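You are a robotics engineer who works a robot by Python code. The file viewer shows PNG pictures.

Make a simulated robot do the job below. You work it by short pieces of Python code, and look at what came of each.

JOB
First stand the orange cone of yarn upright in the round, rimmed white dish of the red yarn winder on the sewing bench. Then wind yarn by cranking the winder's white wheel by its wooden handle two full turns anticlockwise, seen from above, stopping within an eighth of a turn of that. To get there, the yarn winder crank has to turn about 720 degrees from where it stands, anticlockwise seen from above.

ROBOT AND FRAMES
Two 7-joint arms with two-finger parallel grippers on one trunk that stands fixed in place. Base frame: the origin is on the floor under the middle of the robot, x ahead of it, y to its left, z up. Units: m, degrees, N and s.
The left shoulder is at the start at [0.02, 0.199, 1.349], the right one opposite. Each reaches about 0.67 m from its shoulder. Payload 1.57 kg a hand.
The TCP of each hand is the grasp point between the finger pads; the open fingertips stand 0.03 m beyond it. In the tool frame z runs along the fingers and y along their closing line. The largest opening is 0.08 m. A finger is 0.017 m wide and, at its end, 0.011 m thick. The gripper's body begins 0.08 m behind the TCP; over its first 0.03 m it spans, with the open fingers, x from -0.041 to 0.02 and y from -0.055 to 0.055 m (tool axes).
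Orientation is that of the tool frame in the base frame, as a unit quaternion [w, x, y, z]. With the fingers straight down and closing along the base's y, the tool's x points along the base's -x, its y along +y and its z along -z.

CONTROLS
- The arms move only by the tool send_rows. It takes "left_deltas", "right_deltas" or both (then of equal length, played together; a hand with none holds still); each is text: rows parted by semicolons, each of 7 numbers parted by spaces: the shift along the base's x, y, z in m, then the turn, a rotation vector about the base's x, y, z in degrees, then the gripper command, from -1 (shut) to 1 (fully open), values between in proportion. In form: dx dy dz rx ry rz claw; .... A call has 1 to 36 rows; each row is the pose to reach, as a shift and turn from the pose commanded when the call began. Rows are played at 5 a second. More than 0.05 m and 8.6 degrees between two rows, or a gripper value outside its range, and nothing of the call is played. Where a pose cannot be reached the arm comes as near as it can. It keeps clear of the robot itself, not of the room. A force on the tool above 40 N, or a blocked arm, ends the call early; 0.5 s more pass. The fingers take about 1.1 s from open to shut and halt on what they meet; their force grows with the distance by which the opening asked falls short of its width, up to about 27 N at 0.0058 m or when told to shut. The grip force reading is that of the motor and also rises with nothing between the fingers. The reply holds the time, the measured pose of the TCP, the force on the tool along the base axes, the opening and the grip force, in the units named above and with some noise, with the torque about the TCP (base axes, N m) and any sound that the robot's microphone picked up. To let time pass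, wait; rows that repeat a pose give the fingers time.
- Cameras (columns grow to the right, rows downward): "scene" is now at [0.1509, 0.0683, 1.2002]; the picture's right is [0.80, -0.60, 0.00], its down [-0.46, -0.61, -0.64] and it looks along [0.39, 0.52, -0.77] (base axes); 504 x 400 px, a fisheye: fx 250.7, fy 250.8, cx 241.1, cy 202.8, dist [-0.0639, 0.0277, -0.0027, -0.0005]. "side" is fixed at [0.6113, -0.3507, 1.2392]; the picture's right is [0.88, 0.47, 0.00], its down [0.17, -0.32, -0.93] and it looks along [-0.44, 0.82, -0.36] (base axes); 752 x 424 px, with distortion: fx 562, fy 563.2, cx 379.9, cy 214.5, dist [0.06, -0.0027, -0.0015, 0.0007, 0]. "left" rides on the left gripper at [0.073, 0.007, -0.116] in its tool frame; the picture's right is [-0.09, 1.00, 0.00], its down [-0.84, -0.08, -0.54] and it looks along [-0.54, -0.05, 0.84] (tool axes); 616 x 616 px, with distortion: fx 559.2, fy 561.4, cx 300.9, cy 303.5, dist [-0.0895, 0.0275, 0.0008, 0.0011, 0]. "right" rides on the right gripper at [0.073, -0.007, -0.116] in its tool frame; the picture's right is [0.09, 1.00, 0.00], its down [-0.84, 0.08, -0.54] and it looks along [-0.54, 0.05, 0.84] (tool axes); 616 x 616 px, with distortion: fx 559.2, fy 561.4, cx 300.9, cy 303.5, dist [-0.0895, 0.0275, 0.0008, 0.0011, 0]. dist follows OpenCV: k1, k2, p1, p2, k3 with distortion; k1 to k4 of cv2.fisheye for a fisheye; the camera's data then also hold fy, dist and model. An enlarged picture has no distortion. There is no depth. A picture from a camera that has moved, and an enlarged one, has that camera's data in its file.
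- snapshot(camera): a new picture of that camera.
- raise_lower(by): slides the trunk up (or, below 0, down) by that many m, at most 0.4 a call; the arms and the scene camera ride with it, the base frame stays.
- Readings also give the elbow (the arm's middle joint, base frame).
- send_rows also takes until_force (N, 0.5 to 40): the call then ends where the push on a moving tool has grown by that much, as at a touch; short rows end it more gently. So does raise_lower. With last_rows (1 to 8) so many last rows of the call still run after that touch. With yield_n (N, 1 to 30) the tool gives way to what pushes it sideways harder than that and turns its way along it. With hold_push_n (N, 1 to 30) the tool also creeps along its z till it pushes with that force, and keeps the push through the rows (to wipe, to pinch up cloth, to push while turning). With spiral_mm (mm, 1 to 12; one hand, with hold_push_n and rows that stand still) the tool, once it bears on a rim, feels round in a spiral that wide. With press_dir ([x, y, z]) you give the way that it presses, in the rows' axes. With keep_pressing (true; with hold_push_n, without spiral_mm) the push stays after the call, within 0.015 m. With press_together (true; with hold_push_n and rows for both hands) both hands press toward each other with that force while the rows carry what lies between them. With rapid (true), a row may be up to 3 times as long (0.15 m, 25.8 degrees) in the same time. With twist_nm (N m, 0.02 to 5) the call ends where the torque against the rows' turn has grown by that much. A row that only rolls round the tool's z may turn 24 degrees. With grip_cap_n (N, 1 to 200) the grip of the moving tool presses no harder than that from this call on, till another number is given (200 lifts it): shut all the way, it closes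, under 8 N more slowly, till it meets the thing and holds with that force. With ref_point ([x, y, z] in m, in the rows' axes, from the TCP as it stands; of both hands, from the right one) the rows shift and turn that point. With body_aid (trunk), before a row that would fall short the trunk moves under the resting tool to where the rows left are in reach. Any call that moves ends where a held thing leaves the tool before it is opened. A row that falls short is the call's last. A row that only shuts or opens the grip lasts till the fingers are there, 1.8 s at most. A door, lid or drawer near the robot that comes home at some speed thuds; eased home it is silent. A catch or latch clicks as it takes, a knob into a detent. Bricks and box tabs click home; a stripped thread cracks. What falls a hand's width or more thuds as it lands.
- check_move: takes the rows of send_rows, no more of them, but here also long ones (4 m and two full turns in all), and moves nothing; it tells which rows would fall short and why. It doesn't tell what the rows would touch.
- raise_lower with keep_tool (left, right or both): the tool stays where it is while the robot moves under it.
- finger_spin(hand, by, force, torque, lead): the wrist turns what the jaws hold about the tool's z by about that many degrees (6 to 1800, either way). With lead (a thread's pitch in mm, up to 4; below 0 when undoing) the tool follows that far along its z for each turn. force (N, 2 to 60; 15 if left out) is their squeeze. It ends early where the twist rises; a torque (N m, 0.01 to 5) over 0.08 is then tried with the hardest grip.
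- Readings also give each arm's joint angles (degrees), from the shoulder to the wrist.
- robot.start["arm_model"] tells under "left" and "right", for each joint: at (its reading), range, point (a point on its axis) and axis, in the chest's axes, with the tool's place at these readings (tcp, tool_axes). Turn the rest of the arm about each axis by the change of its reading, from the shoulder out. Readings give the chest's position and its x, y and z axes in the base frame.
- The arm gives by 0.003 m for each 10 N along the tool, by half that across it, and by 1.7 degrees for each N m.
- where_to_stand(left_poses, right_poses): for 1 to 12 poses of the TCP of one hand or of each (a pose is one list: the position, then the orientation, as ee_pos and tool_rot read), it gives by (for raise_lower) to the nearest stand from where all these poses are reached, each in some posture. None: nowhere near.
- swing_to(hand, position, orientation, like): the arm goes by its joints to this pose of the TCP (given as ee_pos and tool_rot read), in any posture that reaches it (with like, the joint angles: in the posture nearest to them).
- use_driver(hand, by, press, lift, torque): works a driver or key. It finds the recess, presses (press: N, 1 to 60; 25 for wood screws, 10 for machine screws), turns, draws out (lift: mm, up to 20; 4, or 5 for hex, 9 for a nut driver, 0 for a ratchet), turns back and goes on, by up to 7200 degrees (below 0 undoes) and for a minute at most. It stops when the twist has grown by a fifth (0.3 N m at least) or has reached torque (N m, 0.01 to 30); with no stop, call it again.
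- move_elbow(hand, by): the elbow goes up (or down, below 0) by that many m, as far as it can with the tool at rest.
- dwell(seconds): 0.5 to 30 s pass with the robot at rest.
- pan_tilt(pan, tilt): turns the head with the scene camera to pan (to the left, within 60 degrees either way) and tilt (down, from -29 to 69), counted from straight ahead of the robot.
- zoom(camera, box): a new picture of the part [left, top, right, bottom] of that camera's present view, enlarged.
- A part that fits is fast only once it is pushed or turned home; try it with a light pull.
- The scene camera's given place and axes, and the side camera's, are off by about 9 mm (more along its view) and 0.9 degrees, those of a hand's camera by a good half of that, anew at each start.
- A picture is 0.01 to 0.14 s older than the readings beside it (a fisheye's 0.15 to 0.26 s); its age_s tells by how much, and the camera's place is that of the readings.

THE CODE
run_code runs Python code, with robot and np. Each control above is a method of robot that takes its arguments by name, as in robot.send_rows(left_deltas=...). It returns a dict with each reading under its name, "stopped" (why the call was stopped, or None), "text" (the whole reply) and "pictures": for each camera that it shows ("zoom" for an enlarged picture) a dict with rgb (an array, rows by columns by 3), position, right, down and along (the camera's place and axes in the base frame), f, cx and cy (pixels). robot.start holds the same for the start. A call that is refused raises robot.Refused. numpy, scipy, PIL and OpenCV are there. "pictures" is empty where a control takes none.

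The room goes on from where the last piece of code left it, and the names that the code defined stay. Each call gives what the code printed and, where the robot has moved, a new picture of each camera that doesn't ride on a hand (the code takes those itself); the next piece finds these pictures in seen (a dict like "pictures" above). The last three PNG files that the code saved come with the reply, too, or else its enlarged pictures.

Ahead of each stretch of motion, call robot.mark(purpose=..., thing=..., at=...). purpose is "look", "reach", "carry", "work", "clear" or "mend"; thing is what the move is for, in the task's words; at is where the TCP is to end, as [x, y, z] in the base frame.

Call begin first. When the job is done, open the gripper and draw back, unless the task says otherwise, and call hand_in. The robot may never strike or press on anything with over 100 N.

Request:
begin()

```text
The code runs in /workdir/runs/start0.
time: 0.0
left_ee_pos: [0.2814, 0.3434, 1.1305]
left_tool_rot: [0.001, 0.0, 1.0, -0.001]
left_wrist_force: [-0.7, 0.2, 0.9]
left_wrist_torque: [0.0, 0.02, 0.0]
left_width: 0.0799
left_grasp_force: 0.1
left_joint angles: [29.5, 73.5, -21.6, 112.9, 80.0, -103.6, 28.9]
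left_elbow: [0.0793, 0.4259, 1.2904]
right_ee_pos: [0.2952, 0.0072, 1.1248]
right_tool_rot: [-0.001, 0.0, 1.0, 0.0]
right_wrist_force: [-0.5, 0.1, -0.6]
right_wrist_torque: [0.03, 0.01, -0.05]
right_width: 0.0802
right_grasp_force: 0.0
right_joint angles: [76.4, 8.6, -78.4, 97.3, 77.6, -100.9, 86.1]
right_elbow: [0.2566, -0.2091, 1.2983]
trunk travel left (down, up): [-0.724, 0.516]
chest position: [0.0007, 0.0004, 1.3486]
chest axes: [[1.0, 0.0, 0.0], [0.0, 1.0, 0.0], [0.0, 0.0, 1.0]]
head pan, tilt: [53.2, 49.9]
at 0 s; pictures: scene, side
```

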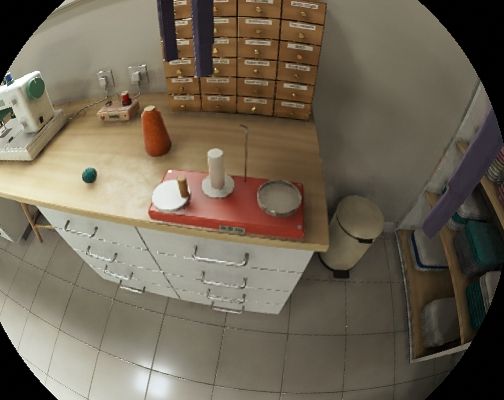

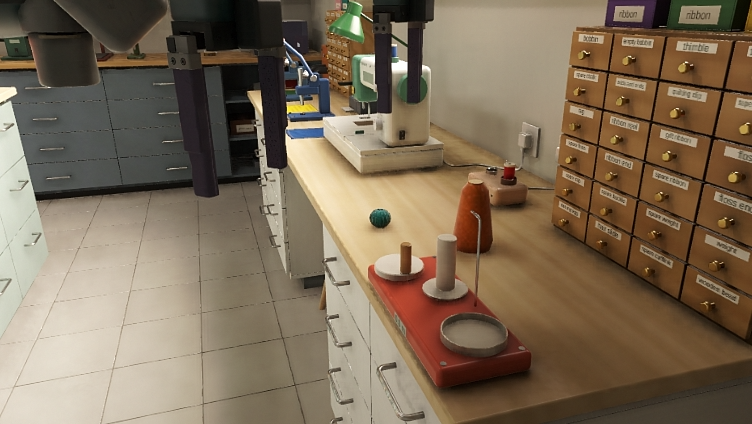

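```python
from PIL import Image
import cv2, json
print(robot.start.keys())
print(robot.start['arm_model'])
for k,v in robot.start['pictures'].items():
    print(k,{a:b for a,b in v.items() if a!='rgb'})
z1=robot.zoom(camera='scene',box=[130,90,320,250]); z2=robot.zoom(camera='side',box=[350,160,550,400])
for i,z in enumerate((z1,z2)):
    p=z['pictures']['zoom']; print(p['rgb'].shape,{a:b for a,b in p.items() if a!='rgb'})
    Image.fromarray(p['rgb']).save(f'z{i}.png')
s=robot.snapshot(camera='left'); print(s['text'])
Image.fromarray(s['pictures']['left']['rgb']).save('l.png')
```

```text
dict_keys(['stopped', 'text', 'time', 'left_ee_pos', 'left_tool_rot', 'left_wrist_force', 'left_wrist_torque', 'left_width', 'left_grasp_force', 'left_joint angles', 'left_elbow', 'right_ee_pos', 'right_tool_rot', 'right_wrist_force', 'right_wrist_torque', 'right_width', 'right_grasp_force', 'right_joint angles', 'right_elbow', 'trunk travel left (down, up)', 'chest position', 'chest axes', 'head pan, tilt', 'pictures', 'arm_model'])
{'left': {'at': [29.5, 73.48, -21.61, 112.92, 79.97, -103.59, 28.91], 'range': [[-66.0, 170.0], [-23.0, 147.0], [-147.0, 147.0], [2.0, 144.0], [-164.0, 164.0], [-115.0, 115.0], [-172.0, 172.0]], 'point': [[0.02, 0.1378, 0.0], [0.02, 0.1989, 0.0], [0.03, 0.2677, -0.0178], [0.0793, 0.4255, -0.0553], [0.1528, 0.4144, -0.0431], [0.2805, 0.3438, -0.0078], [0.2805, 0.3438, -0.0628]], 'axis': [[0.0, -1.0, 0.0], [0.8703, 0.0, 0.4924], [-0.14, -0.9587, 0.2475], [0.1184, -0.2644, -0.9571], [-0.8509, 0.4699, -0.235], [-0.4834, -0.8754, 0.0], [-0.0001, 0.0001, 1.0]], 'slides': [False, False, False, False, False, False, False], 'tcp': [0.2806, 0.3438, -0.2178], 'tool_axes': [[-1.0, 0.0, -0.0001], [0.0, 1.0, -0.0001], [0.0001, -0.0001, -1.0]]}, 'right': {'at': [76.39,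 8.61, -78.45, 97.35, 77.59, -100.89, 86.15], 'range': [[-66.0, 170.0], [-23.0, 147.0], [-147.0, 147.0], [2.0, 144.0], [-164.0, 164.0], [-115.0, 115.0], [-172.0, 172.0]], 'point': [[0.02, -0.1378, 0.0], [0.02, -0.1989, 0.0], [0.089, -0.2097, -0.0167], [0.2548, -0.2094, -0.0515], [0.285, -0.1408, -0.0436], [0.2948, 0.0064, -0.0153], [0.2949, 0.0063, -0.0703]], 'axis': [[0.0, -1.0, 0.0], [-0.2353, 0.0, -0.9719], [0.961, -0.1496, -0.2326], [0.2014, -0.198, 0.9593], [0.0651, 0.9799, 0.1886], [0.9978, -0.0665, 0.0008], [0.0008, -0.0005, -1.0]], 'slides': [False, False, False, False, False, False, False], 'tcp': [0.295, 0.0063, -0.2253], 'tool_axes': [[-1.0, -0.0007, -0.0008], [-0.0007, 1.0, -0.0005], [0.0008, -0.0005, -1.0]]}}
scene {'position': array([0.1509, 0.0683, 1.2002]), 'right': array([ 0.8013, -0.5983,  0.    ]), 'down': array([-0.458 , -0.6133, -0.6435]), 'along': array([ 0.385 ,  0.5156, -0.7654]), 'f': 250.7, 'cx': 241.1, 'cy': 202.8, 'fy': 250.8, 'dist': array([-0.0639,  0.0277, -0.0027, -0.0005]), 'model': 'fisheye', 'age_s': 0.215}
right {'position': array([ 2.2290e-01, -4.0000e-04,  1.2398e+00]), 'right': array([-0.0928,  0.9957,  0.0011]), 'down': array([0.8363, 0.0773, 0.5427]), 'along': array([ 0.5403,  0.0513, -0.8399]), 'f': 559.2, 'cx': 300.9, 'cy': 303.5, 'fy': 561.4, 'dist': array([-0.0895,  0.0275,  0.0008,  0.0011,  0.    ]), 'model': 'radial', 'age_s': 0.022}
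left {'position': array([0.2087, 0.3491, 1.2471]), 'right': array([ 0.0921,  0.9958, -0.0019]), 'down': array([ 0.8366, -0.0763,  0.5424]), 'along': array([ 0.5399, -0.0514, -0.8401]), 'f': 559.2, 'cx': 300.9, 'cy': 303.5, 'fy': 561.4, 'dist': array([-0.0895,  0.0275,  0.0008,  0.0011,  0.    ]), 'model': 'radial', 'age_s': 0.032}
side {'position': array([ 0.6113, -0.3507,  1.2392]), 'right': array([0.884 , 0.4674, 0.    ]), 'down': array([ 0.1687, -0.319 , -0.9326]), 'along': array([-0.4359,  0.8245, -0.3608]), 'f': 562.0, 'cx': 379.9, 'cy': 214.5, 'fy': 563.2, 'dist': array([ 0.06  , -0.0027, -0.0015,  0.0007,  0.    ]), 'model': 'radial', 'age_s': 0.075}
(504, 504, 3) {'position': array([0.1509, 0.0683, 1.2002]), 'right': array([ 0.8013, -0.5983,  0.    ]), 'down': array([-0.458 , -0.6133, -0.6435]), 'along': array([ 0.385 ,  0.5156, -0.7654]), 'f': 567.8, 'cx': 300.2, 'cy': 345.3, 'age_s': 0.215}
(421, 752, 3) {'position': array([ 0.6113, -0.3507,  1.2392]), 'right': array([0.884 , 0.4674, 0.    ]), 'down': array([ 0.1687, -0.319 , -0.9326]), 'along': array([-0.4359,  0.8245, -0.3608]), 'f': 991.1, 'cx': 253.3, 'cy': 95.7, 'age_s': 0.075}
taken
at 0 s; pictures: z0.png, z1.png, l.png
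```

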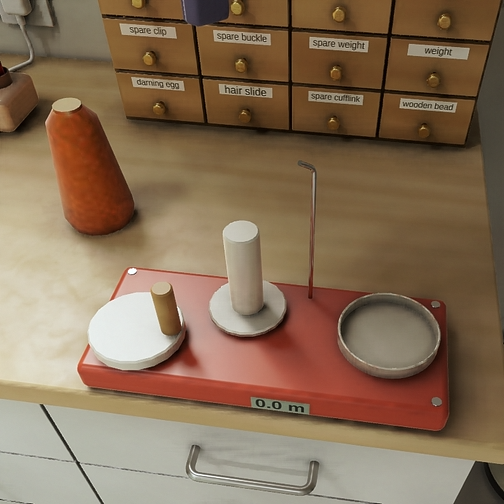

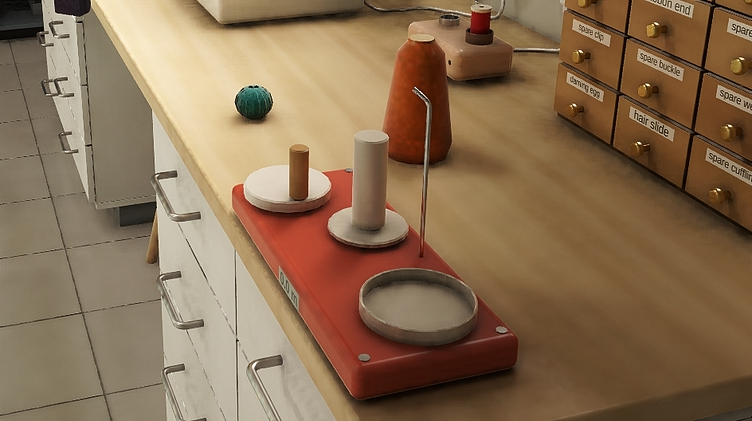

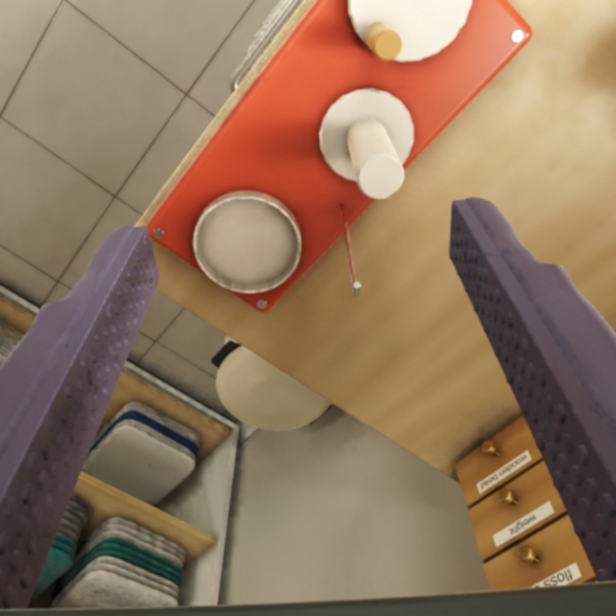

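```python
P={}
def Z(name,cam,box):
    z=robot.zoom(camera=cam,box=box); p=z['pictures']['zoom']; P[name]=p
    Image.fromarray(p['rgb']).save(name+'.png'); print(name,p['rgb'].shape,p['f'],p['cx'],p['cy']); return p
P['z0']=z1['pictures']['zoom'];P['z1']=z2['pictures']['zoom'];P['l0']=s['pictures']['left']
r=robot.snapshot(camera='right'); P['r0']=r['pictures']['right']; Image.fromarray(P['r0']['rgb']).save('r0.png')
Z('sc_a','scene',[140,140,240,240]); Z('sd_a','side',[360,230,485,305])
```

```text
sc_a (504, 504, 3) 1147.6 508.8 318.0
sd_a (421, 752, 3) 3161.1 137.1 -87.1
at 0 s; pictures: r0.png, sc_a.png, sd_a.png
```

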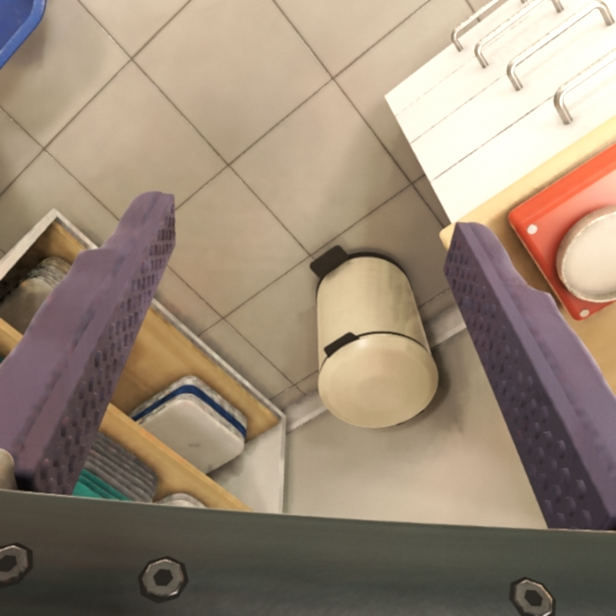

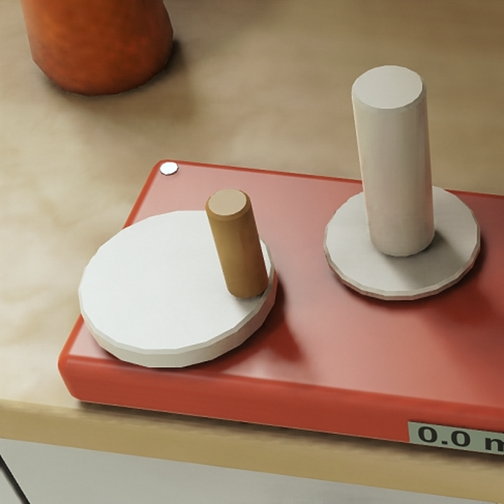

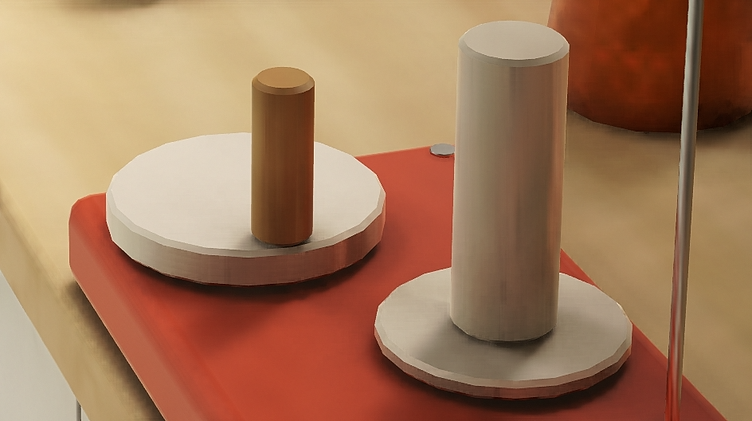

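```python
Z('sc_c','scene',[115,90,195,170]); Z('sd_c','side',[400,165,560,260]); Z('sd_d','side',[400,295,560,395])
```

```text
sc_c (504, 504, 3) 1173.6 724.4 654.4
sd_c (421, 752, 3) 2496.6 -66.0 219.0
sd_d (421, 752, 3) 2377.2 -44.4 -337.9
at 0 s; pictures: sc_c.png, sd_c.png, sd_d.png
```

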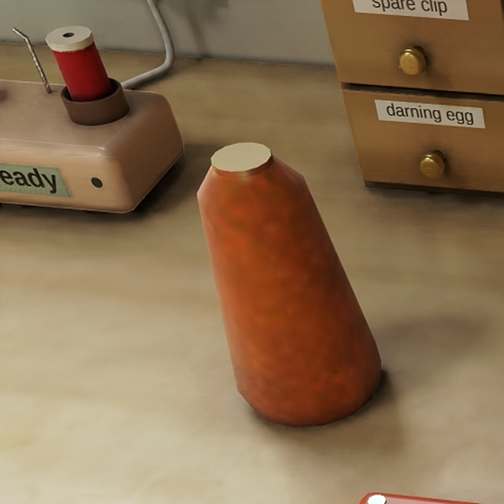

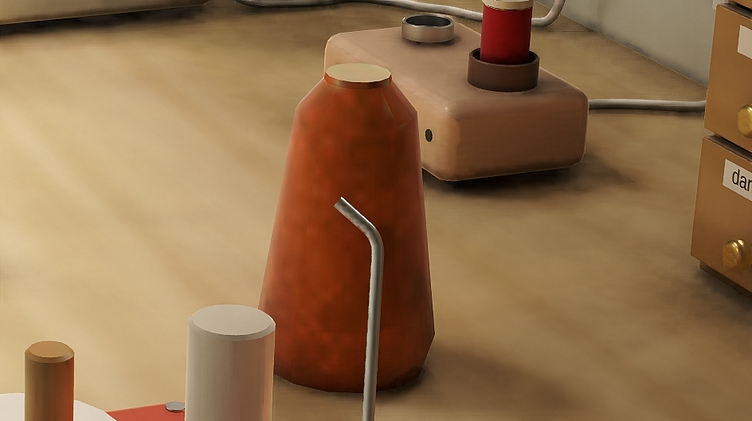

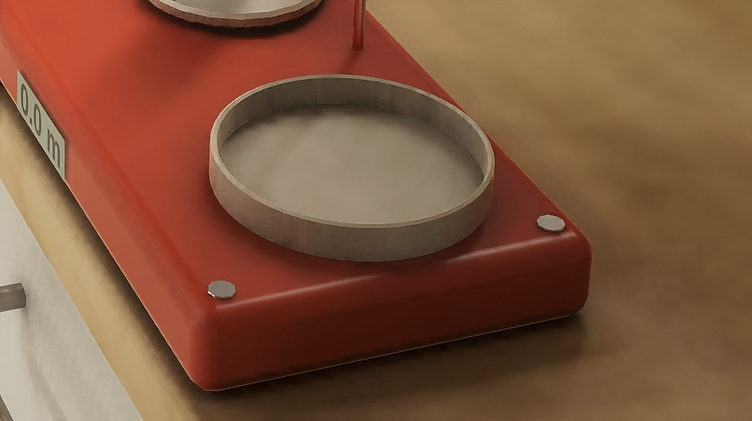

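```python
Z('sc_d','scene',[235,155,320,240]); Z('l_a','left',[300,0,550,250]); Z('l_d','left',[140,140,380,380])
```

```text
sc_d (504, 504, 3) 1408.0 34.9 283.8
l_a (616, 616, 3) 1316.1 4.4 741.4
l_d (616, 616, 3) 1415.8 413.9 420.1
at 0 s; pictures: sc_d.png, l_a.png, l_d.png
```

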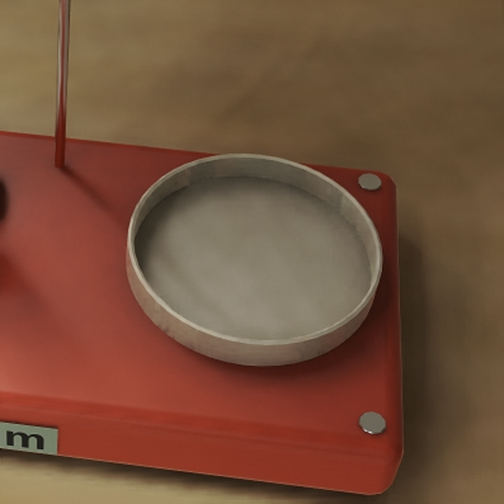

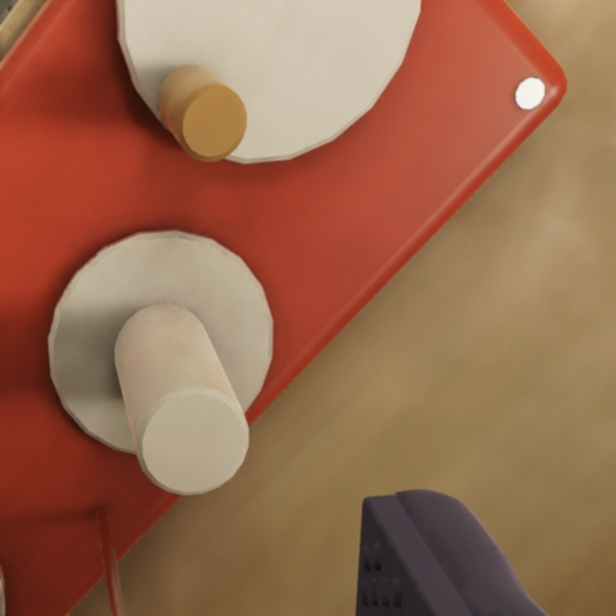

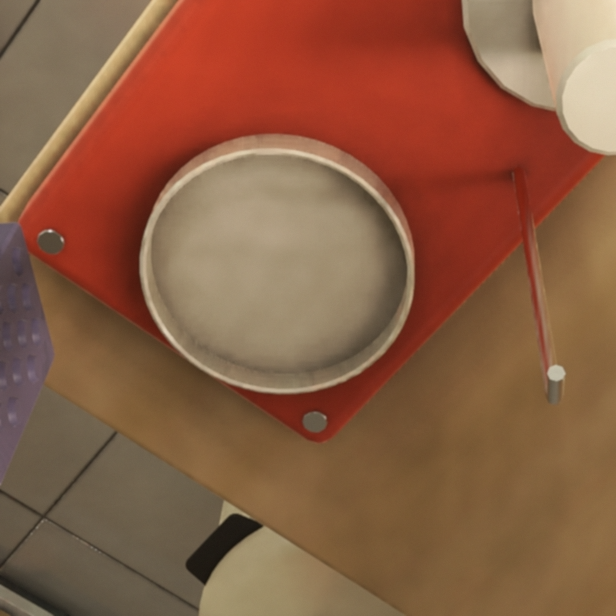

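```python
from scipy.optimize import least_squares
from scipy.spatial.transform import Rotation as R
def norm_uv(p,uv):
    uv=np.array(uv,float)
    if 'dist' in p:
        K=np.array([[p['f'],0,p['cx']],[0,p['fy'],p['cy']],[0,0,1]])
        if p['model']=='fisheye': return cv2.fisheye.undistortPoints(uv.reshape(1,1,2),K,np.array(p['dist'])).ravel()
        return cv2.undistortPoints(uv.reshape(1,1,2),K,np.array(p['dist'])).ravel()
    return np.array([(uv[0]-p['cx'])/p['f'],(uv[1]-p['cy'])/p['f']])
def Rm(p): return np.array([p['right'],p['down'],p['along']]).T
def ray(p,uv):
    n=norm_uv(p,uv); d=Rm(p)@np.array([n[0],n[1],1]); return np.array(p['position']),d/np.linalg.norm(d)
def tri(obs):
    A=np.zeros((3,3));b=np.zeros(3)
    rs=[ray(P[n],uv) for n,uv in obs]
    for o,d in rs:
        M=np.eye(3)-np.outer(d,d);A+=M;b+=M@o
    x=np.linalg.solve(A,b)
    return x,[round(np.linalg.norm(np.cross(x-o,d))*1000,1) for o,d in rs]
OBS={'handle':[('sc_a',(228.5,203)),('sd_a',(283,77.5)),('l_a',(213,122))],
'spindle':[('sc_a',(389,86.5)),('sd_a',(514,40)),('l_a',(193,443))],
'A':[('sc_a',(168.5,168)),('sd_a',(442,149)),('l_a',(530,93))],
'B':[('sc_d',(372.5,422)),('sd_d',(221.5,288.5)),('l_d',(50,241)),('r0',(532,229))],
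'C':[('sc_d',(369.5,181)),('sd_d',(551,222)),('l_d',(315,421)),('r0',(584,313))],
'rodb':[('sc_d',(60,166)),('sd_d',(358,48)),('l_d',(518,173))],
'cone':[('sc_c',(241,156.5)),('sd_c',(358,72.5))],
'rodt':[('sd_c',(339,202)),('l_d',(556,373)),('z0',(299,163))]}
for k,o in OBS.items(): x,e=tri(o); print(k,x.round(4),e)
def camof(n): return 'scene' if n.startswith('sc') or n=='z0' else 'side' if n.startswith('sd') or n=='z1' else 'left' if n.startswith('l') else 'right'
CAMS=['scene','side','left','right']
def corr(p,c):
    M=Rm(p); return np.array(p['position'])+M@c[:3], M@R.from_rotvec(c[3:]).as_matrix()
def BA():
    keys=list(OBS); x0=np.concatenate([np.zeros(24)]+[tri(OBS[k])[0] for k in keys])
    def res(x):
        r=[]
        for i,c in enumerate(CAMS):
            s_=1 if i<2 else .55
            r+=list(x[6*i:6*i+3]/(np.array([.0045,.0045,.007])*s_))+list(x[6*i+3:6*i+6]/(np.radians(.52)*s_))
        for j,k in enumerate(keys):
            X=x[24+3*j:27+3*j]
            for n,uv in OBS[k]:
                i=CAMS.index(camof(n)); o,M=corr(P[n],x[6*i:6*i+6]); q=M.T@(X-o)
                r+=list((q[:2]/q[2]-norm_uv(P[n],uv))/max(1.2/P[n]['f'],0.0008))
        return np.array(r)
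    sol=least_squares(res,x0); x=sol.x
    C={c:x[6*i:6*i+6] for i,c in enumerate(CAMS)}
    cov=np.linalg.inv(sol.jac.T@sol.jac)
    X={k:x[24+3*j:27+3*j] for j,k in enumerate(keys)}
    print('cost',sol.cost)
    for c in C: print(c,(C[c][:3]*1000).round(1),np.degrees(C[c][3:]).round(2))
    for j,k in enumerate(keys): print(k,X[k].round(4),(np.sqrt(np.diag(cov))[24+3*j:27+3*j]*1000).round(1))
    return C,X
C,X=BA()
```

```text
handle [0.262  0.4    0.8723] [np.float64(5.1), np.float64(3.2), np.float64(2.8)]
spindle [0.3357 0.3899 0.9031] [np.float64(5.0), np.float64(3.6), np.float64(3.3)]
A [0.2711 0.5032 0.8093] [np.float64(6.3), np.float64(4.2), np.float64(3.5)]
B [0.4032 0.2113 0.8128] [np.float64(4.4), np.float64(3.1), np.float64(4.4), np.float64(2.8)]
C [0.482  0.2899 0.8132] [np.float64(4.8), np.float64(2.6), np.float64(3.8), np.float64(1.3)]
rodb [0.3929 0.3682 0.8101] [np.float64(5.2), np.float64(2.7), np.float64(3.9)]
cone [0.2922 0.6516 0.9128] [np.float64(6.0), np.float64(6.0)]
rodt [0.3784 0.3678 0.9612] [np.float64(3.9), np.float64(3.8), np.float64(4.6)]
cost 4.758703709370609
scene [ 0.5 -3.3  0.5] [-0.14  0.51 -0.15]
side [-1.7 -0.9 -1.9] [0.64 0.11 0.35]
left [ 0.2 -0.8  2.8] [ 0.02  0.15 -0.07]
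right [-0.4  0.1 -1.2] [-0.05  0.07 -0.05]
handle [0.2627 0.3969 0.8814] [2.4 3.  4. ]
spindle [0.3353 0.3876 0.9108] [2.4 2.8 3.7]
A [0.272  0.4968 0.8207] [2.6 4.  4.9]
B [0.402  0.211  0.8189] [2.6 2.4 4.1]
C [0.4802 0.2891 0.8192] [3.  2.7 4.2]
rodb [0.392  0.3662 0.8182] [2.7 2.9 4.4]
cone [0.2954 0.637  0.9244] [2.8 5.8 4.6]
rodt [0.3777 0.3665 0.9672] [2.5 2.6 3.3]
at 0 s; pictures: none, as the robot has not moved
```

```python
def cray(n,uv):
    o,M=corr(P[n],C[camof(n)]); q=norm_uv(P[n],uv); d=M@np.array([q[0],q[1],1]); return o,d/np.linalg.norm(d)
def onz(n,uv,z):
    o,d=cray(n,uv); return o+d*(z-o[2])/d[2]
def proj(n,Xs):
    p=P[n]; o,M=corr(p,C[camof(n)]); q=(np.atleast_2d(Xs)-o)@M
    if 'dist' in p:
        K=np.array([[p['f'],0,p['cx']],[0,p['fy'],p['cy']],[0,0,1]])
        if p['model']=='fisheye': return cv2.fisheye.projectPoints(q.reshape(-1,1,3),np.zeros(3),np.zeros(3),K,np.array(p['dist']))[0].reshape(-1,2)
        return cv2.projectPoints(q.reshape(-1,1,3),np.zeros(3),np.zeros(3),K,np.array(p['dist']))[0].reshape(-1,2)
    return q[:,:2]/q[:,2:]*p['f']+[p['cx'],p['cy']]
def circfit(obs,x0):
    def res(x): return [np.linalg.norm(onz(n,uv,x[2])[:2]-x[:2])-x[3] for n,l in obs.items() for uv in l]
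    s=least_squares(res,x0); return s.x.round(4),np.abs(s.fun).max().round(4)
print('wheel',circfit({'sc_a':[(79,298),(100,250),(140,219),(185,211),(274,272),(250,318),(200,345),(150,350),(100,335)],
 'sd_a':[(106,197),(140,155),(200,135),(245,132),(340,152),(385,195),(350,233),(260,254),(170,246),(120,222)],
 'l_a':[(118,30),(135,85),(260,162),(330,140),(380,93),(418,25)]},[.24,.42,.835,.045]))
print('dish',circfit({'sc_d':[(127,245),(160,180),(245,153),(340,187),(382,262),(350,322),(270,344),(170,316)],
 'sd_d':[(209,150),(250,93),(335,73),(440,100),(494,165),(450,213),(365,228),(260,203)],
 'l_d':[(140,268),(175,188),(275,148),(370,188),(415,272),(370,365),(278,393),(180,355)]},[.41,.28,.835,.045]))
print('disc',circfit({'sc_a':[(324,240),(340,205),(479,232),(460,275),(402,296),(345,277)],
 'sd_a':[(375,325),(410,280),(632,328),(600,368),(505,390),(410,366)],
 'l_a':[(49,345),(160,231),(273,340),(80,265),(90,430)]},[.335,.39,.83,.035]))
# winder bottom edge -> table
for n,uv in [('sd_d',(205,391)),('sd_d',(580,314)),('sc_d',(390,495))]:
    print(n,[onz(n,uv,z).round(4) for z in (.78,.785,.79,.795)])
# cone profile
ct=X['cone']
def prof(n,uv,c):
    o,d=cray(n,uv); t=np.dot(c[:2]-o[:2],d[:2])/np.dot(d[:2],d[:2]); q=o+t*d; return round(np.linalg.norm(q[:2]-c[:2]),4),round(q[2],4)
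for uv in [(325,73),(392,73),(297,107),(417,110),(434,335),(260,300),(424,368),(431,280),(274,230),(427,230)]: print(uv,prof('sd_c',uv,ct))
print([onz('sd_c',(340,393),z).round(4) for z in (.785,.79,.795,.80)])
print([onz('sc_c',(315,426),z).round(4) for z in (.785,.79,.795,.80)])
for uv in [(251.5,90),(315,90),(251.5,232),(313,232)]: print('h',uv,prof('sd_a',uv,X['handle']))
for uv in [(458,50),(569,55),(451,315),(557,320)]: print('s',uv,prof('sd_a',uv,X['spindle']))
```

```text
wheel (array([0.2404, 0.4191, 0.8319, 0.0414]), np.float64(0.0014))
dish (array([0.4162, 0.2855, 0.8299, 0.0448]), np.float64(0.0014))
disc (array([0.335 , 0.3877, 0.8247, 0.0355]), np.float64(0.0016))
sd_d [array([0.3978, 0.2119, 0.78  ]), array([0.4001, 0.2058, 0.785 ]), array([0.4024, 0.1996, 0.79  ]), array([0.4047, 0.1935, 0.795 ])]
sd_d [array([0.4894, 0.3024, 0.78  ]), array([0.4907, 0.2953, 0.785 ]), array([0.492 , 0.2882, 0.79  ]), array([0.4933, 0.2811, 0.795 ])]
sc_d [array([0.4098, 0.2   , 0.78  ]), array([0.4068, 0.1984, 0.785 ]), array([0.4037, 0.1969, 0.79  ]), array([0.4007, 0.1954, 0.795 ])]
(325, 73) (np.float64(0.014), np.float64(0.9234))
(392, 73) (np.float64(0.0142), np.float64(0.9247))
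(297, 107) (np.float64(0.0252), np.float64(0.9076))
(417, 110) (np.float64(0.0257), np.float64(0.9089))
(434, 335) (np.float64(0.0395), np.float64(0.8055))
(260, 300) (np.float64(0.0374), np.float64(0.817))
(424, 368) (np.float64(0.0362), np.float64(0.7892))
(431, 280) (np.float64(0.0366), np.float64(0.8314))
(274, 230) (np.float64(0.0326), np.float64(0.8505))
(427, 230) (np.float64(0.0334), np.float64(0.8545))
[array([0.303 , 0.6133, 0.785 ]), array([0.3064, 0.6027, 0.79  ]), array([0.3098, 0.5921, 0.795 ]), array([0.3131, 0.5815, 0.8   ])]
[array([0.2831, 0.6122, 0.785 ]), array([0.2815, 0.6057, 0.79  ]), array([0.28  , 0.5992, 0.795 ]), array([0.2784, 0.5927, 0.8   ])]
h (251.5, 90) (np.float64(0.0089), np.float64(0.8779))
h (315, 90) (np.float64(0.0092), np.float64(0.8782))
h (251.5, 232) (np.float64(0.0086), np.float64(0.833))
h (313, 232) (np.float64(0.0092), np.float64(0.8334))
s (458, 50) (np.float64(0.0149), np.float64(0.9073))
s (569, 55) (np.float64(0.0148), np.float64(0.9072))
s (451, 315) (np.float64(0.0144), np.float64(0.8272))
s (557, 320) (np.float64(0.0149), np.float64(0.8275))
at 0 s; pictures: none, as the robot has not moved
```

```python
def ori(az,tilt):
    f,t=np.radians([az,tilt]); z=np.array([np.sin(t)*np.cos(f),np.sin(t)*np.sin(f),-np.cos(t)]); y=np.array([-np.sin(f),np.cos(f),0]); return R.from_matrix(np.array([np.cross(y,z),y,z]).T)
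def q2R(q): return R.from_quat([q[1],q[2],q[3],q[0]])
def R2q(r): q=r.as_quat(); return [float(q[3]),float(q[0]),float(q[1]),float(q[2])]
def pose(p,az,t): return [float(a) for a in p]+R2q(ori(az,t))
for t in (30,35,40,45,55):
    L=[pose([.295,.637,.88],58,t),pose([.295,.637,1.0],58,t),pose([.35,.42,1.09],45,t),pose([.416,.2855,1.05],30,t),pose([.416,.2855,.91],30,t),
       pose([.272,.419,.87],20,0),pose([.24,.451,.87],20,0),pose([.208,.419,.87],20,0),pose([.24,.387,.87],20,0)]
    print(t,robot.where_to_stand(left_poses=L)['text'])
print('cab',onz('z0',(127,117),.788).round(3),onz('z0',(465,145),.788).round(3),onz('z1',(557,112),.788).round(3))
print('bobbin winder',onz('sc_c',(132,213),.788).round(3),onz('sd_c',(447,183),.788).round(3))
print('ball',onz('z1',(253,102),.806).round(3))
for uv in [(210,160),(272,153),(197,195),(303,176),(381,366),(237,385)]: print(uv,prof('sc_c',uv,ct))
```

```text
30 by: None
35 by: None
40 by: -0.1
45 by: -0.1
55 by: -0.1
cab [0.421 0.831 0.788] [0.756 0.495 0.788] [0.411 0.838 0.788]
bobbin winder [0.278 0.886 0.788] [0.267 0.892 0.788]
ball [0.079 0.656 0.806]
(210, 160) (np.float64(0.0139), np.float64(0.9256))
(272, 153) (np.float64(0.0142), np.float64(0.9237))
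(197, 195) (np.float64(0.0247), np.float64(0.9107))
(303, 176) (np.float64(0.0252), np.float64(0.9104))
(381, 366) (np.float64(0.0384), np.float64(0.7959))
(237, 385) (np.float64(0.0384), np.float64(0.8047))
at 0 s; pictures: scene, side
```

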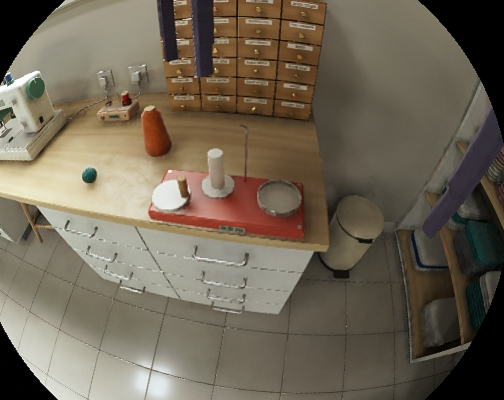

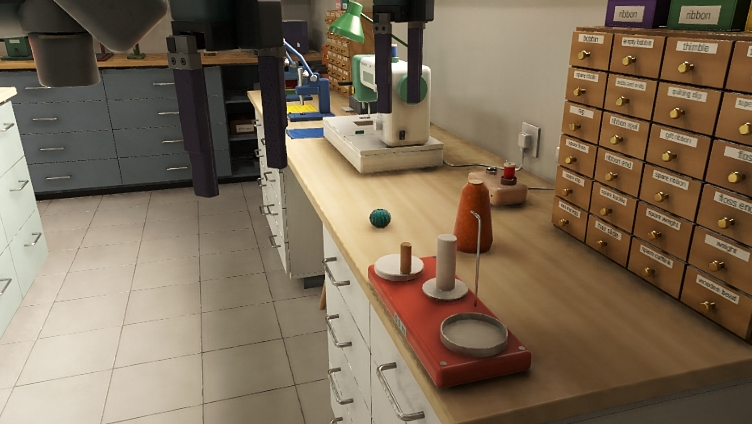

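```python
from scipy.spatial.transform import Slerp
last=robot.start
def cur(r=None):
    r=r or last; return np.array(r['left_ee_pos']),q2R(r['left_tool_rot'])
def rows_of(path,p0,r0):
    return '; '.join(' '.join(f'{v:.5f}' for v in list(np.array(p)-p0)+list((r*r0.inv()).as_rotvec(degrees=True))+[g]) for p,r,g in path)
def ease(u): return u*u*(3-2*u)
def line(p0,r0,p1,r1,n,g0,g1=None,e=ease):
    g1=g0 if g1 is None else g1
    sl=Slerp([0,1],R.concatenate([r0,r1]))
    return [(p0+(np.array(p1)-p0)*e(i/n),sl(e(i/n)),g0+(g1-g0)*i/n) for i in range(1,n+1)]
def show(r):
    print('stopped',r['stopped'])
    print('\n'.join(l for l in r['text'].split('\n') if not l.startswith('right_') and not l.startswith('chest axes')))
def snap(name,cam='left'):
    p=robot.snapshot(camera=cam)['pictures'][cam]; P[name]=p; Image.fromarray(p['rgb']).save(name+'.png')
Rg=ori(56,45); pg=np.array([.295,.637,.882]); pre=pg-0.10*Rg.as_matrix()[:,2]
robot.mark(purpose='reach',thing='orange cone of yarn',at=[float(a) for a in pg])
last=robot.raise_lower(by=-0.13); show(last)
cp,cr=cur()
path=line(cp,cr,pre,Rg,14,1)
rows=rows_of(path,cp,cr)
ck=robot.check_move(left_deltas=rows); print(ck['text'])
```

```text
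stopped None
time: 2.2
left_ee_pos: [0.2807, 0.344, 1.0021]
left_tool_rot: [0.001, 0.0, 1.0, -0.001]
left_wrist_force: [0.6, -0.2, 0.2]
left_wrist_torque: [0.01, -0.01, 0.0]
left_width: 0.0799
left_grasp_force: 0.0
left_joint angles: [29.7, 73.6, -21.7, 112.9, 80.1, -103.6, 28.9]
left_elbow: [0.079, 0.4275, 1.1647]
trunk travel left (down, up): [-0.594, 0.646]
chest position: [0.0007, -0.0001, 1.218]
head pan, tilt: [53.2, 49.9]
every row is in reach
at 2 s; pictures: scene, side
```

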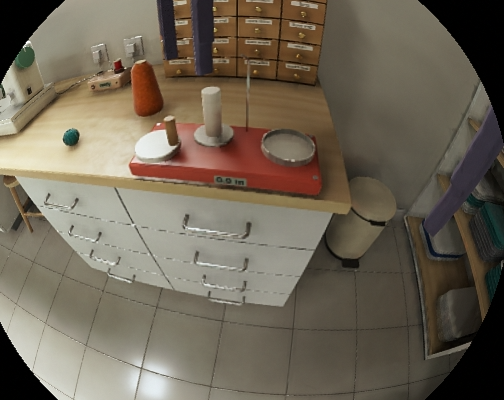

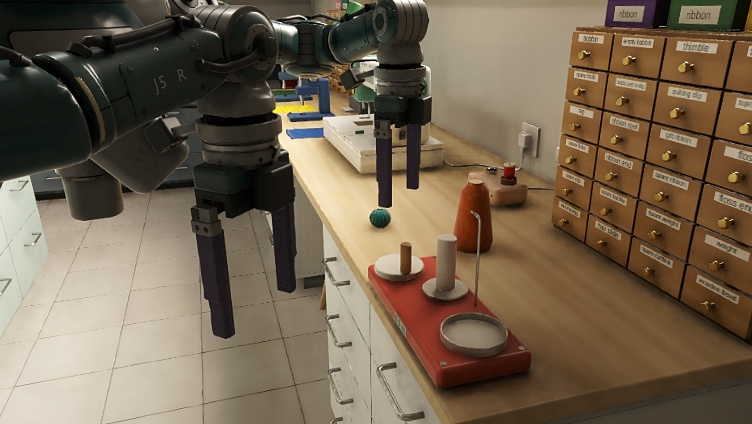

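```python
snap('l1'); Z('sc2_a','scene',[115,50,245,180]); Z('sc2_d','scene',[235,110,330,205])
last=robot.send_rows(left_deltas=rows); show(last); cp,cr=pre.copy(),Rg
snap('l2')
```

```text
sc2_a (504, 504, 3) 692.0 479.4 566.8
sc2_d (504, 504, 3) 1191.7 30.8 492.9
stopped None
time: 5.9
left_ee_pos: [0.2554, 0.5778, 0.9501]
left_tool_rot: [0.338, -0.434, 0.816, 0.178]
left_wrist_force: [-1.0, -0.6, 0.6]
left_wrist_torque: [0.03, 0.0, -0.01]
left_width: 0.0799
left_grasp_force: 0.0
left_joint angles: [-26.3, 43.7, 39.8, 105.4, 21.8, -68.7, 42.7]
left_elbow: [-0.0349, 0.3753, 1.0636]
left joints allow a turn about the tool's z of: [250.0, -270.0]
trunk travel left (down, up): [-0.594, 0.646]
chest position: [0.0007, -0.0001, 1.2183]
head pan, tilt: [53.3, 49.9]
at 6 s; pictures: scene, side, sc2_a.png, sc2_d.png, l2.png
```

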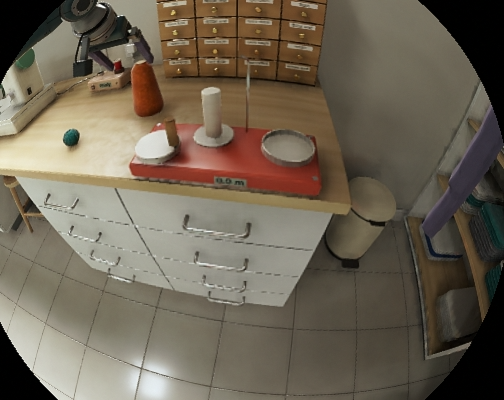

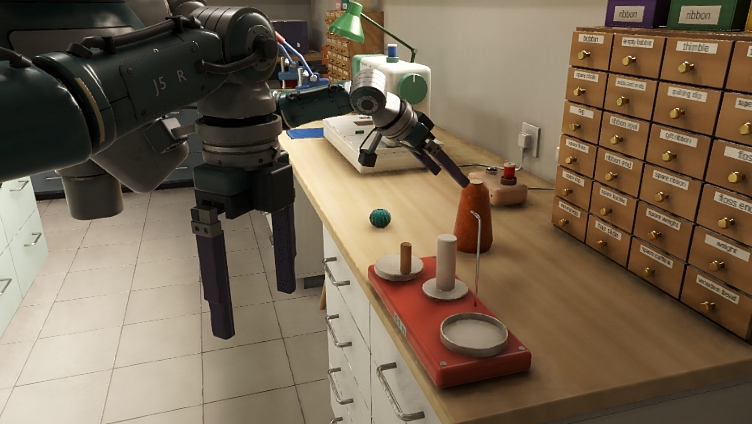

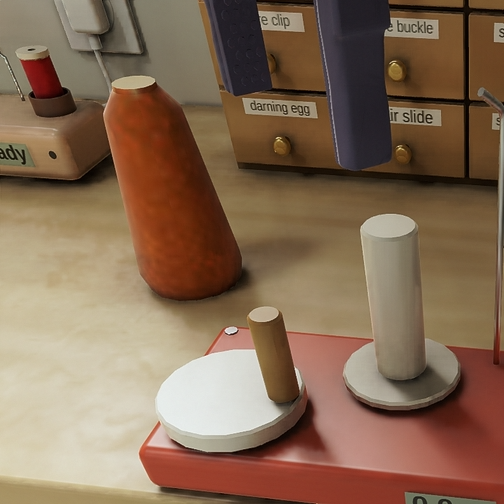

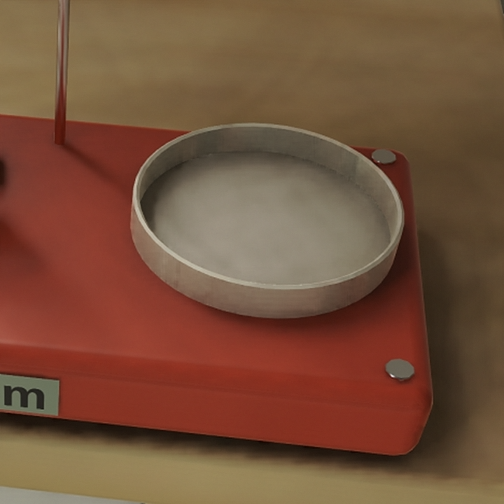

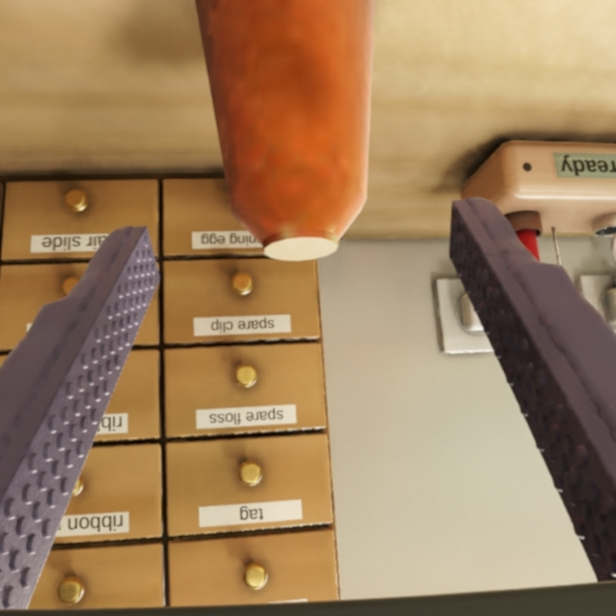

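```python
OBS['cone']+=[('l2',(301,248.5)),('sc2_a',(133,82))]
OBS['handle']+=[('sc2_a',(264,314))]; OBS['spindle']+=[('sc2_a',(389,224))]; OBS['A']+=[('sc2_a',(231,330))]
OBS['B']+=[('sc2_d',(399.5,368.5))]; OBS['C']+=[('sc2_d',(383.5,156))]; OBS['rodb']+=[('sc2_d',(60,143.5))]
C,X=BA()
p,r=cur(); M=r.as_matrix()
print(proj('l2',[p+M@np.array([x,y,.03]) for y in(-.04,.04) for x in (.0085,-.0085)]))
print('cone in tool',M.T@(X['cone']-p))
Image.fromarray(P['l1']['rgb']).resize((1232,1232),Image.LANCZOS).save('l1b.png')
```

```text
cost 11.8245952084353
scene [ 4.5 -2.6  6.9] [-0.5   0.48 -0.29]
side [-0.3 -0.4 -0.8] [0.22 0.16 0.53]
left [-1.3 -0.1 10.2] [ 0.22  0.12 -0.15]
right [-1.7 -0.2  1.2] [-0.   -0.15 -0.09]
handle [0.266  0.3948 0.875 ] [1.2 2.2 2. ]
spindle [0.3384 0.3855 0.9046] [1.2 2.2 1.9]
A [0.2751 0.4951 0.8129] [1.3 2.7 2.1]
B [0.4045 0.2093 0.8136] [1.5 2.2 2.2]
C [0.4827 0.2873 0.8132] [1.6 2.3 2.1]
rodb [0.3948 0.3642 0.8116] [1.4 2.3 2.1]
cone [0.2985 0.6366 0.9153] [1.4 3.3 1.7]
rodt [0.3809 0.3645 0.9611] [1.3 2.1 1.9]
[[153.61628341 222.24802349]
 [166.81596438 276.28981987]
 [449.41220907 197.21434327]
 [446.46216982 253.86791402]]
cone in tool [-0.027016   -0.00266902  0.07615073]
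at 6 s; pictures: l1b.png
```

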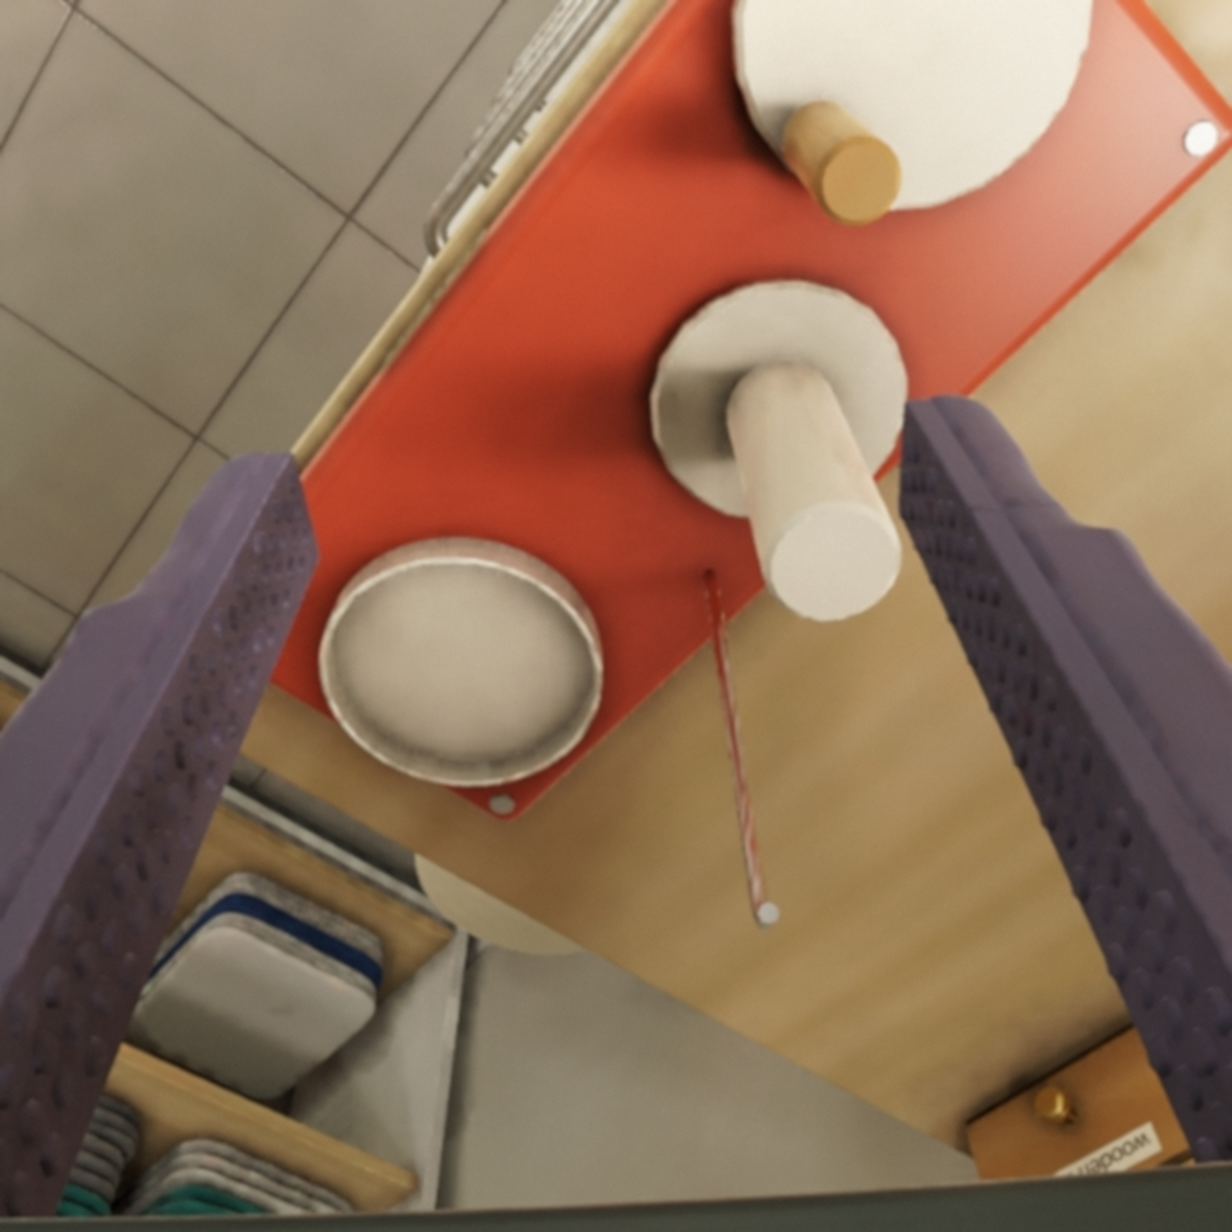

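```python
h=lambda a,b:((a+.5)/2-.5,(b+.5)/2-.5)
OBS['handle']+=[('l1',h(860,180))]; OBS['spindle']+=[('l1',h(833,562))]; OBS['A']+=[('l1',h(1200,138))]
OBS['C']+=[('l1',h(502,804))]; OBS['rodb']+=[('l1',h(709,574))]; OBS['rodt']+=[('l1',h(768,913))]
TIPS={'l2':[((147,227),(1,-1)),((160,276),(-1,-1)),((452,202),(1,1)),((450,254),(-1,1))],'r0':[((174,194),(1,-1)),((175,243),(-1,-1)),((456,223),(1,1)),((443,271),(-1,1))]}
TP={'l2':cur(),'r0':(np.array(robot.start['right_ee_pos']),q2R(robot.start['right_tool_rot']))}
def BA():
    keys=list(OBS); x0=np.concatenate([np.zeros(24)]+[tri(OBS[k])[0] for k in keys]+[[.0085,.04,.03]])
    def res(x):
        r=list((x[-3:]-[.0085,.04,.03])/[.001,.0005,.001])
        for i,c in enumerate(CAMS):
            s_=1 if i<2 else .55
            r+=list(x[6*i:6*i+3]/(np.array([.0045,.0045,.010])*s_))+list(x[6*i+3:6*i+6]/(np.radians(.52)*s_))
        def add(n,uv,X_,sig=1.2):
            i=CAMS.index(camof(n)); o,M=corr(P[n],x[6*i:6*i+6]); q=M.T@(X_-o)
            return list((q[:2]/q[2]-norm_uv(P[n],uv))/np.hypot(sig/P[n]['f'],0.0005/q[2]))
        for j,k in enumerate(keys):
            for n,uv in OBS[k]: r+=add(n,uv,x[24+3*j:27+3*j])
        for n in TIPS:
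            for uv,(a,b) in TIPS[n]: r+=add(n,uv,TP[n][0]+TP[n][1].apply(x[-3:]*[a,b,1]),2)
        return np.array(r)
    sol=least_squares(res,x0); x=sol.x
    C={c:x[6*i:6*i+6] for i,c in enumerate(CAMS)}
    cov=np.linalg.inv(sol.jac.T@sol.jac)
    X={k:x[24+3*j:27+3*j] for j,k in enumerate(keys)}
    print('cost',sol.cost,x[-3:])
    for c in C: print(c,(C[c][:3]*1000).round(1),np.degrees(C[c][3:]).round(2))
    for j,k in enumerate(keys): print(k,X[k].round(4),(np.sqrt(np.diag(cov))[24+3*j:27+3*j]*1000).round(1))
    return C,X
C,X=BA()
print('cone in tool',M.T@(X['cone']-p))
WO={'sc_a':[(79,298),(100,250),(140,219),(185,211),(274,272),(250,318),(200,345),(150,350),(100,335)],
 'sd_a':[(106,197),(140,155),(200,135),(245,132),(340,152),(385,195),(350,233),(260,254),(170,246),(120,222)],
 'l_a':[(118,30),(135,85),(260,162),(330,140),(380,93),(418,25)]}
DO={'sc_d':[(127,245),(160,180),(245,153),(340,187),(382,262),(350,322),(270,344),(170,316)],
 'sd_d':[(209,150),(250,93),(335,73),(440,100),(494,165),(450,213),(365,228),(260,203)],
 'l_d':[(140,268),(175,188),(275,148),(370,188),(415,272),(370,365),(278,393),(180,355)],'l1':[h(319,660),h(603,670),h(465,787),h(455,554)]}
print('wheel',circfit(WO,[.24,.42,.835,.045])); print('dish',circfit(DO,[.41,.28,.835,.045]))
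for uv in [(325,73),(392,73),(297,107),(417,110),(434,335),(260,300),(424,368),(431,280),(274,230),(427,230)]: print(uv,prof('sd_c',uv,X['cone']))
for uv in [(263,251),(339,246),(232,207),(367,198),(196,3),(372,3)]: print(uv,prof('l2',uv,X['cone']))
```

```text
cost 22.44734099769645 [0.00778378 0.04033071 0.02986062]
scene [ 3.3 -1.6 11.8] [-0.26  0.45 -0.22]
side [-0.7  2.6 -1. ] [0.28 0.34 0.22]
left [-2.7 -0.9 13.2] [0.2 0.8 0.2]
right [-3.   3.1 -0.6] [ 0.17  0.07 -0.41]
handle [0.2672 0.3987 0.872 ] [0.8 0.8 1.4]
spindle [0.3396 0.3891 0.9016] [0.9 0.8 1.3]
A [0.2766 0.5006 0.8093] [1.  1.3 1.5]
B [0.4062 0.2135 0.8092] [1.2 0.9 1.7]
C [0.4848 0.2919 0.8093] [1.4 1.  1.6]
rodb [0.3966 0.3689 0.808 ] [1.1 0.9 1.5]
cone [0.2999 0.6406 0.9134] [1.2 1.8 1.1]
rodt [0.3819 0.3673 0.9586] [1.  0.7 1.2]
cone in tool [-0.02861011 -0.00161772  0.08035181]
wheel (array([0.2451, 0.4215, 0.8215, 0.0414]), np.float64(0.0018))
dish (array([0.4206, 0.2881, 0.8201, 0.0448]), np.float64(0.0015))
(325, 73) (np.float64(0.014), np.float64(0.9125))
(392, 73) (np.float64(0.0144), np.float64(0.914))
(297, 107) (np.float64(0.0251), np.float64(0.8965))
(417, 110) (np.float64(0.026), np.float64(0.8981))
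(434, 335) (np.float64(0.0403), np.float64(0.7941))
(260, 300) (np.float64(0.0369), np.float64(0.8053))
(424, 368) (np.float64(0.0371), np.float64(0.7777))
(431, 280) (np.float64(0.0373), np.float64(0.8202))
(274, 230) (np.float64(0.0323), np.float64(0.8391))
(427, 230) (np.float64(0.0339), np.float64(0.8435))
(263, 251) (np.float64(0.0142), np.float64(0.9134))
(339, 246) (np.float64(0.0142), np.float64(0.9137))
(232, 207) (np.float64(0.0249), np.float64(0.8959))
(367, 198) (np.float64(0.0264), np.float64(0.8965))
(196, 3) (np.float64(0.0366), np.float64(0.8052))
(372, 3) (np.float64(0.0372), np.float64(0.8123))
at 6 s; pictures: none, as the robot has not moved
```

```python
def go(path,check=True,**kw):
    global last,cp,cr
    rows=rows_of(path,cp,cr)
    if check:
        t=robot.check_move(left_deltas=rows)['text']
        if 'every row is in reach' not in t: print('NOT MOVED:',t); return None
    last=robot.send_rows(left_deltas=rows,**kw); show(last)
    if last['stopped'] is None and 'yield_n' not in kw: cp,cr=np.array(path[-1][0]),path[-1][1]
    else: cp,cr=cur()
    return last
pg=np.array([.300,.6405,.872])
robot.mark(purpose='reach',thing='orange cone of yarn',at=[float(a) for a in pg])
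go(line(cp,cr,pg,Rg,8,1)+[(pg,Rg,-1)],grip_cap_n=20)
snap('l3'); Z('sd_g','side',[390,140,570,270])
```

```text
stopped None
time: 9.3
left_ee_pos: [0.2989, 0.6397, 0.8722]
left_tool_rot: [0.337, -0.433, 0.816, 0.18]
left_wrist_force: [-0.9, -0.1, 0.8]
left_wrist_torque: [0.0, 0.02, 0.0]
left_width: 0.0621
left_grasp_force: 15.9
left_joint angles: [0.2, 47.9, 18.6, 60.9, 21.6, -42.9, 33.9]
left_elbow: [0.0466, 0.3797, 1.0651]
left joints allow a turn about the tool's z of: [260.0, -280.0]
trunk travel left (down, up): [-0.594, 0.646]
chest position: [0.0007, -0.0001, 1.2183]
head pan, tilt: [53.2, 49.9]
sd_g (421, 752, 3) 1824.3 53.4 240.8
at 9 s; pictures: scene, side, l3.png, sd_g.png
```

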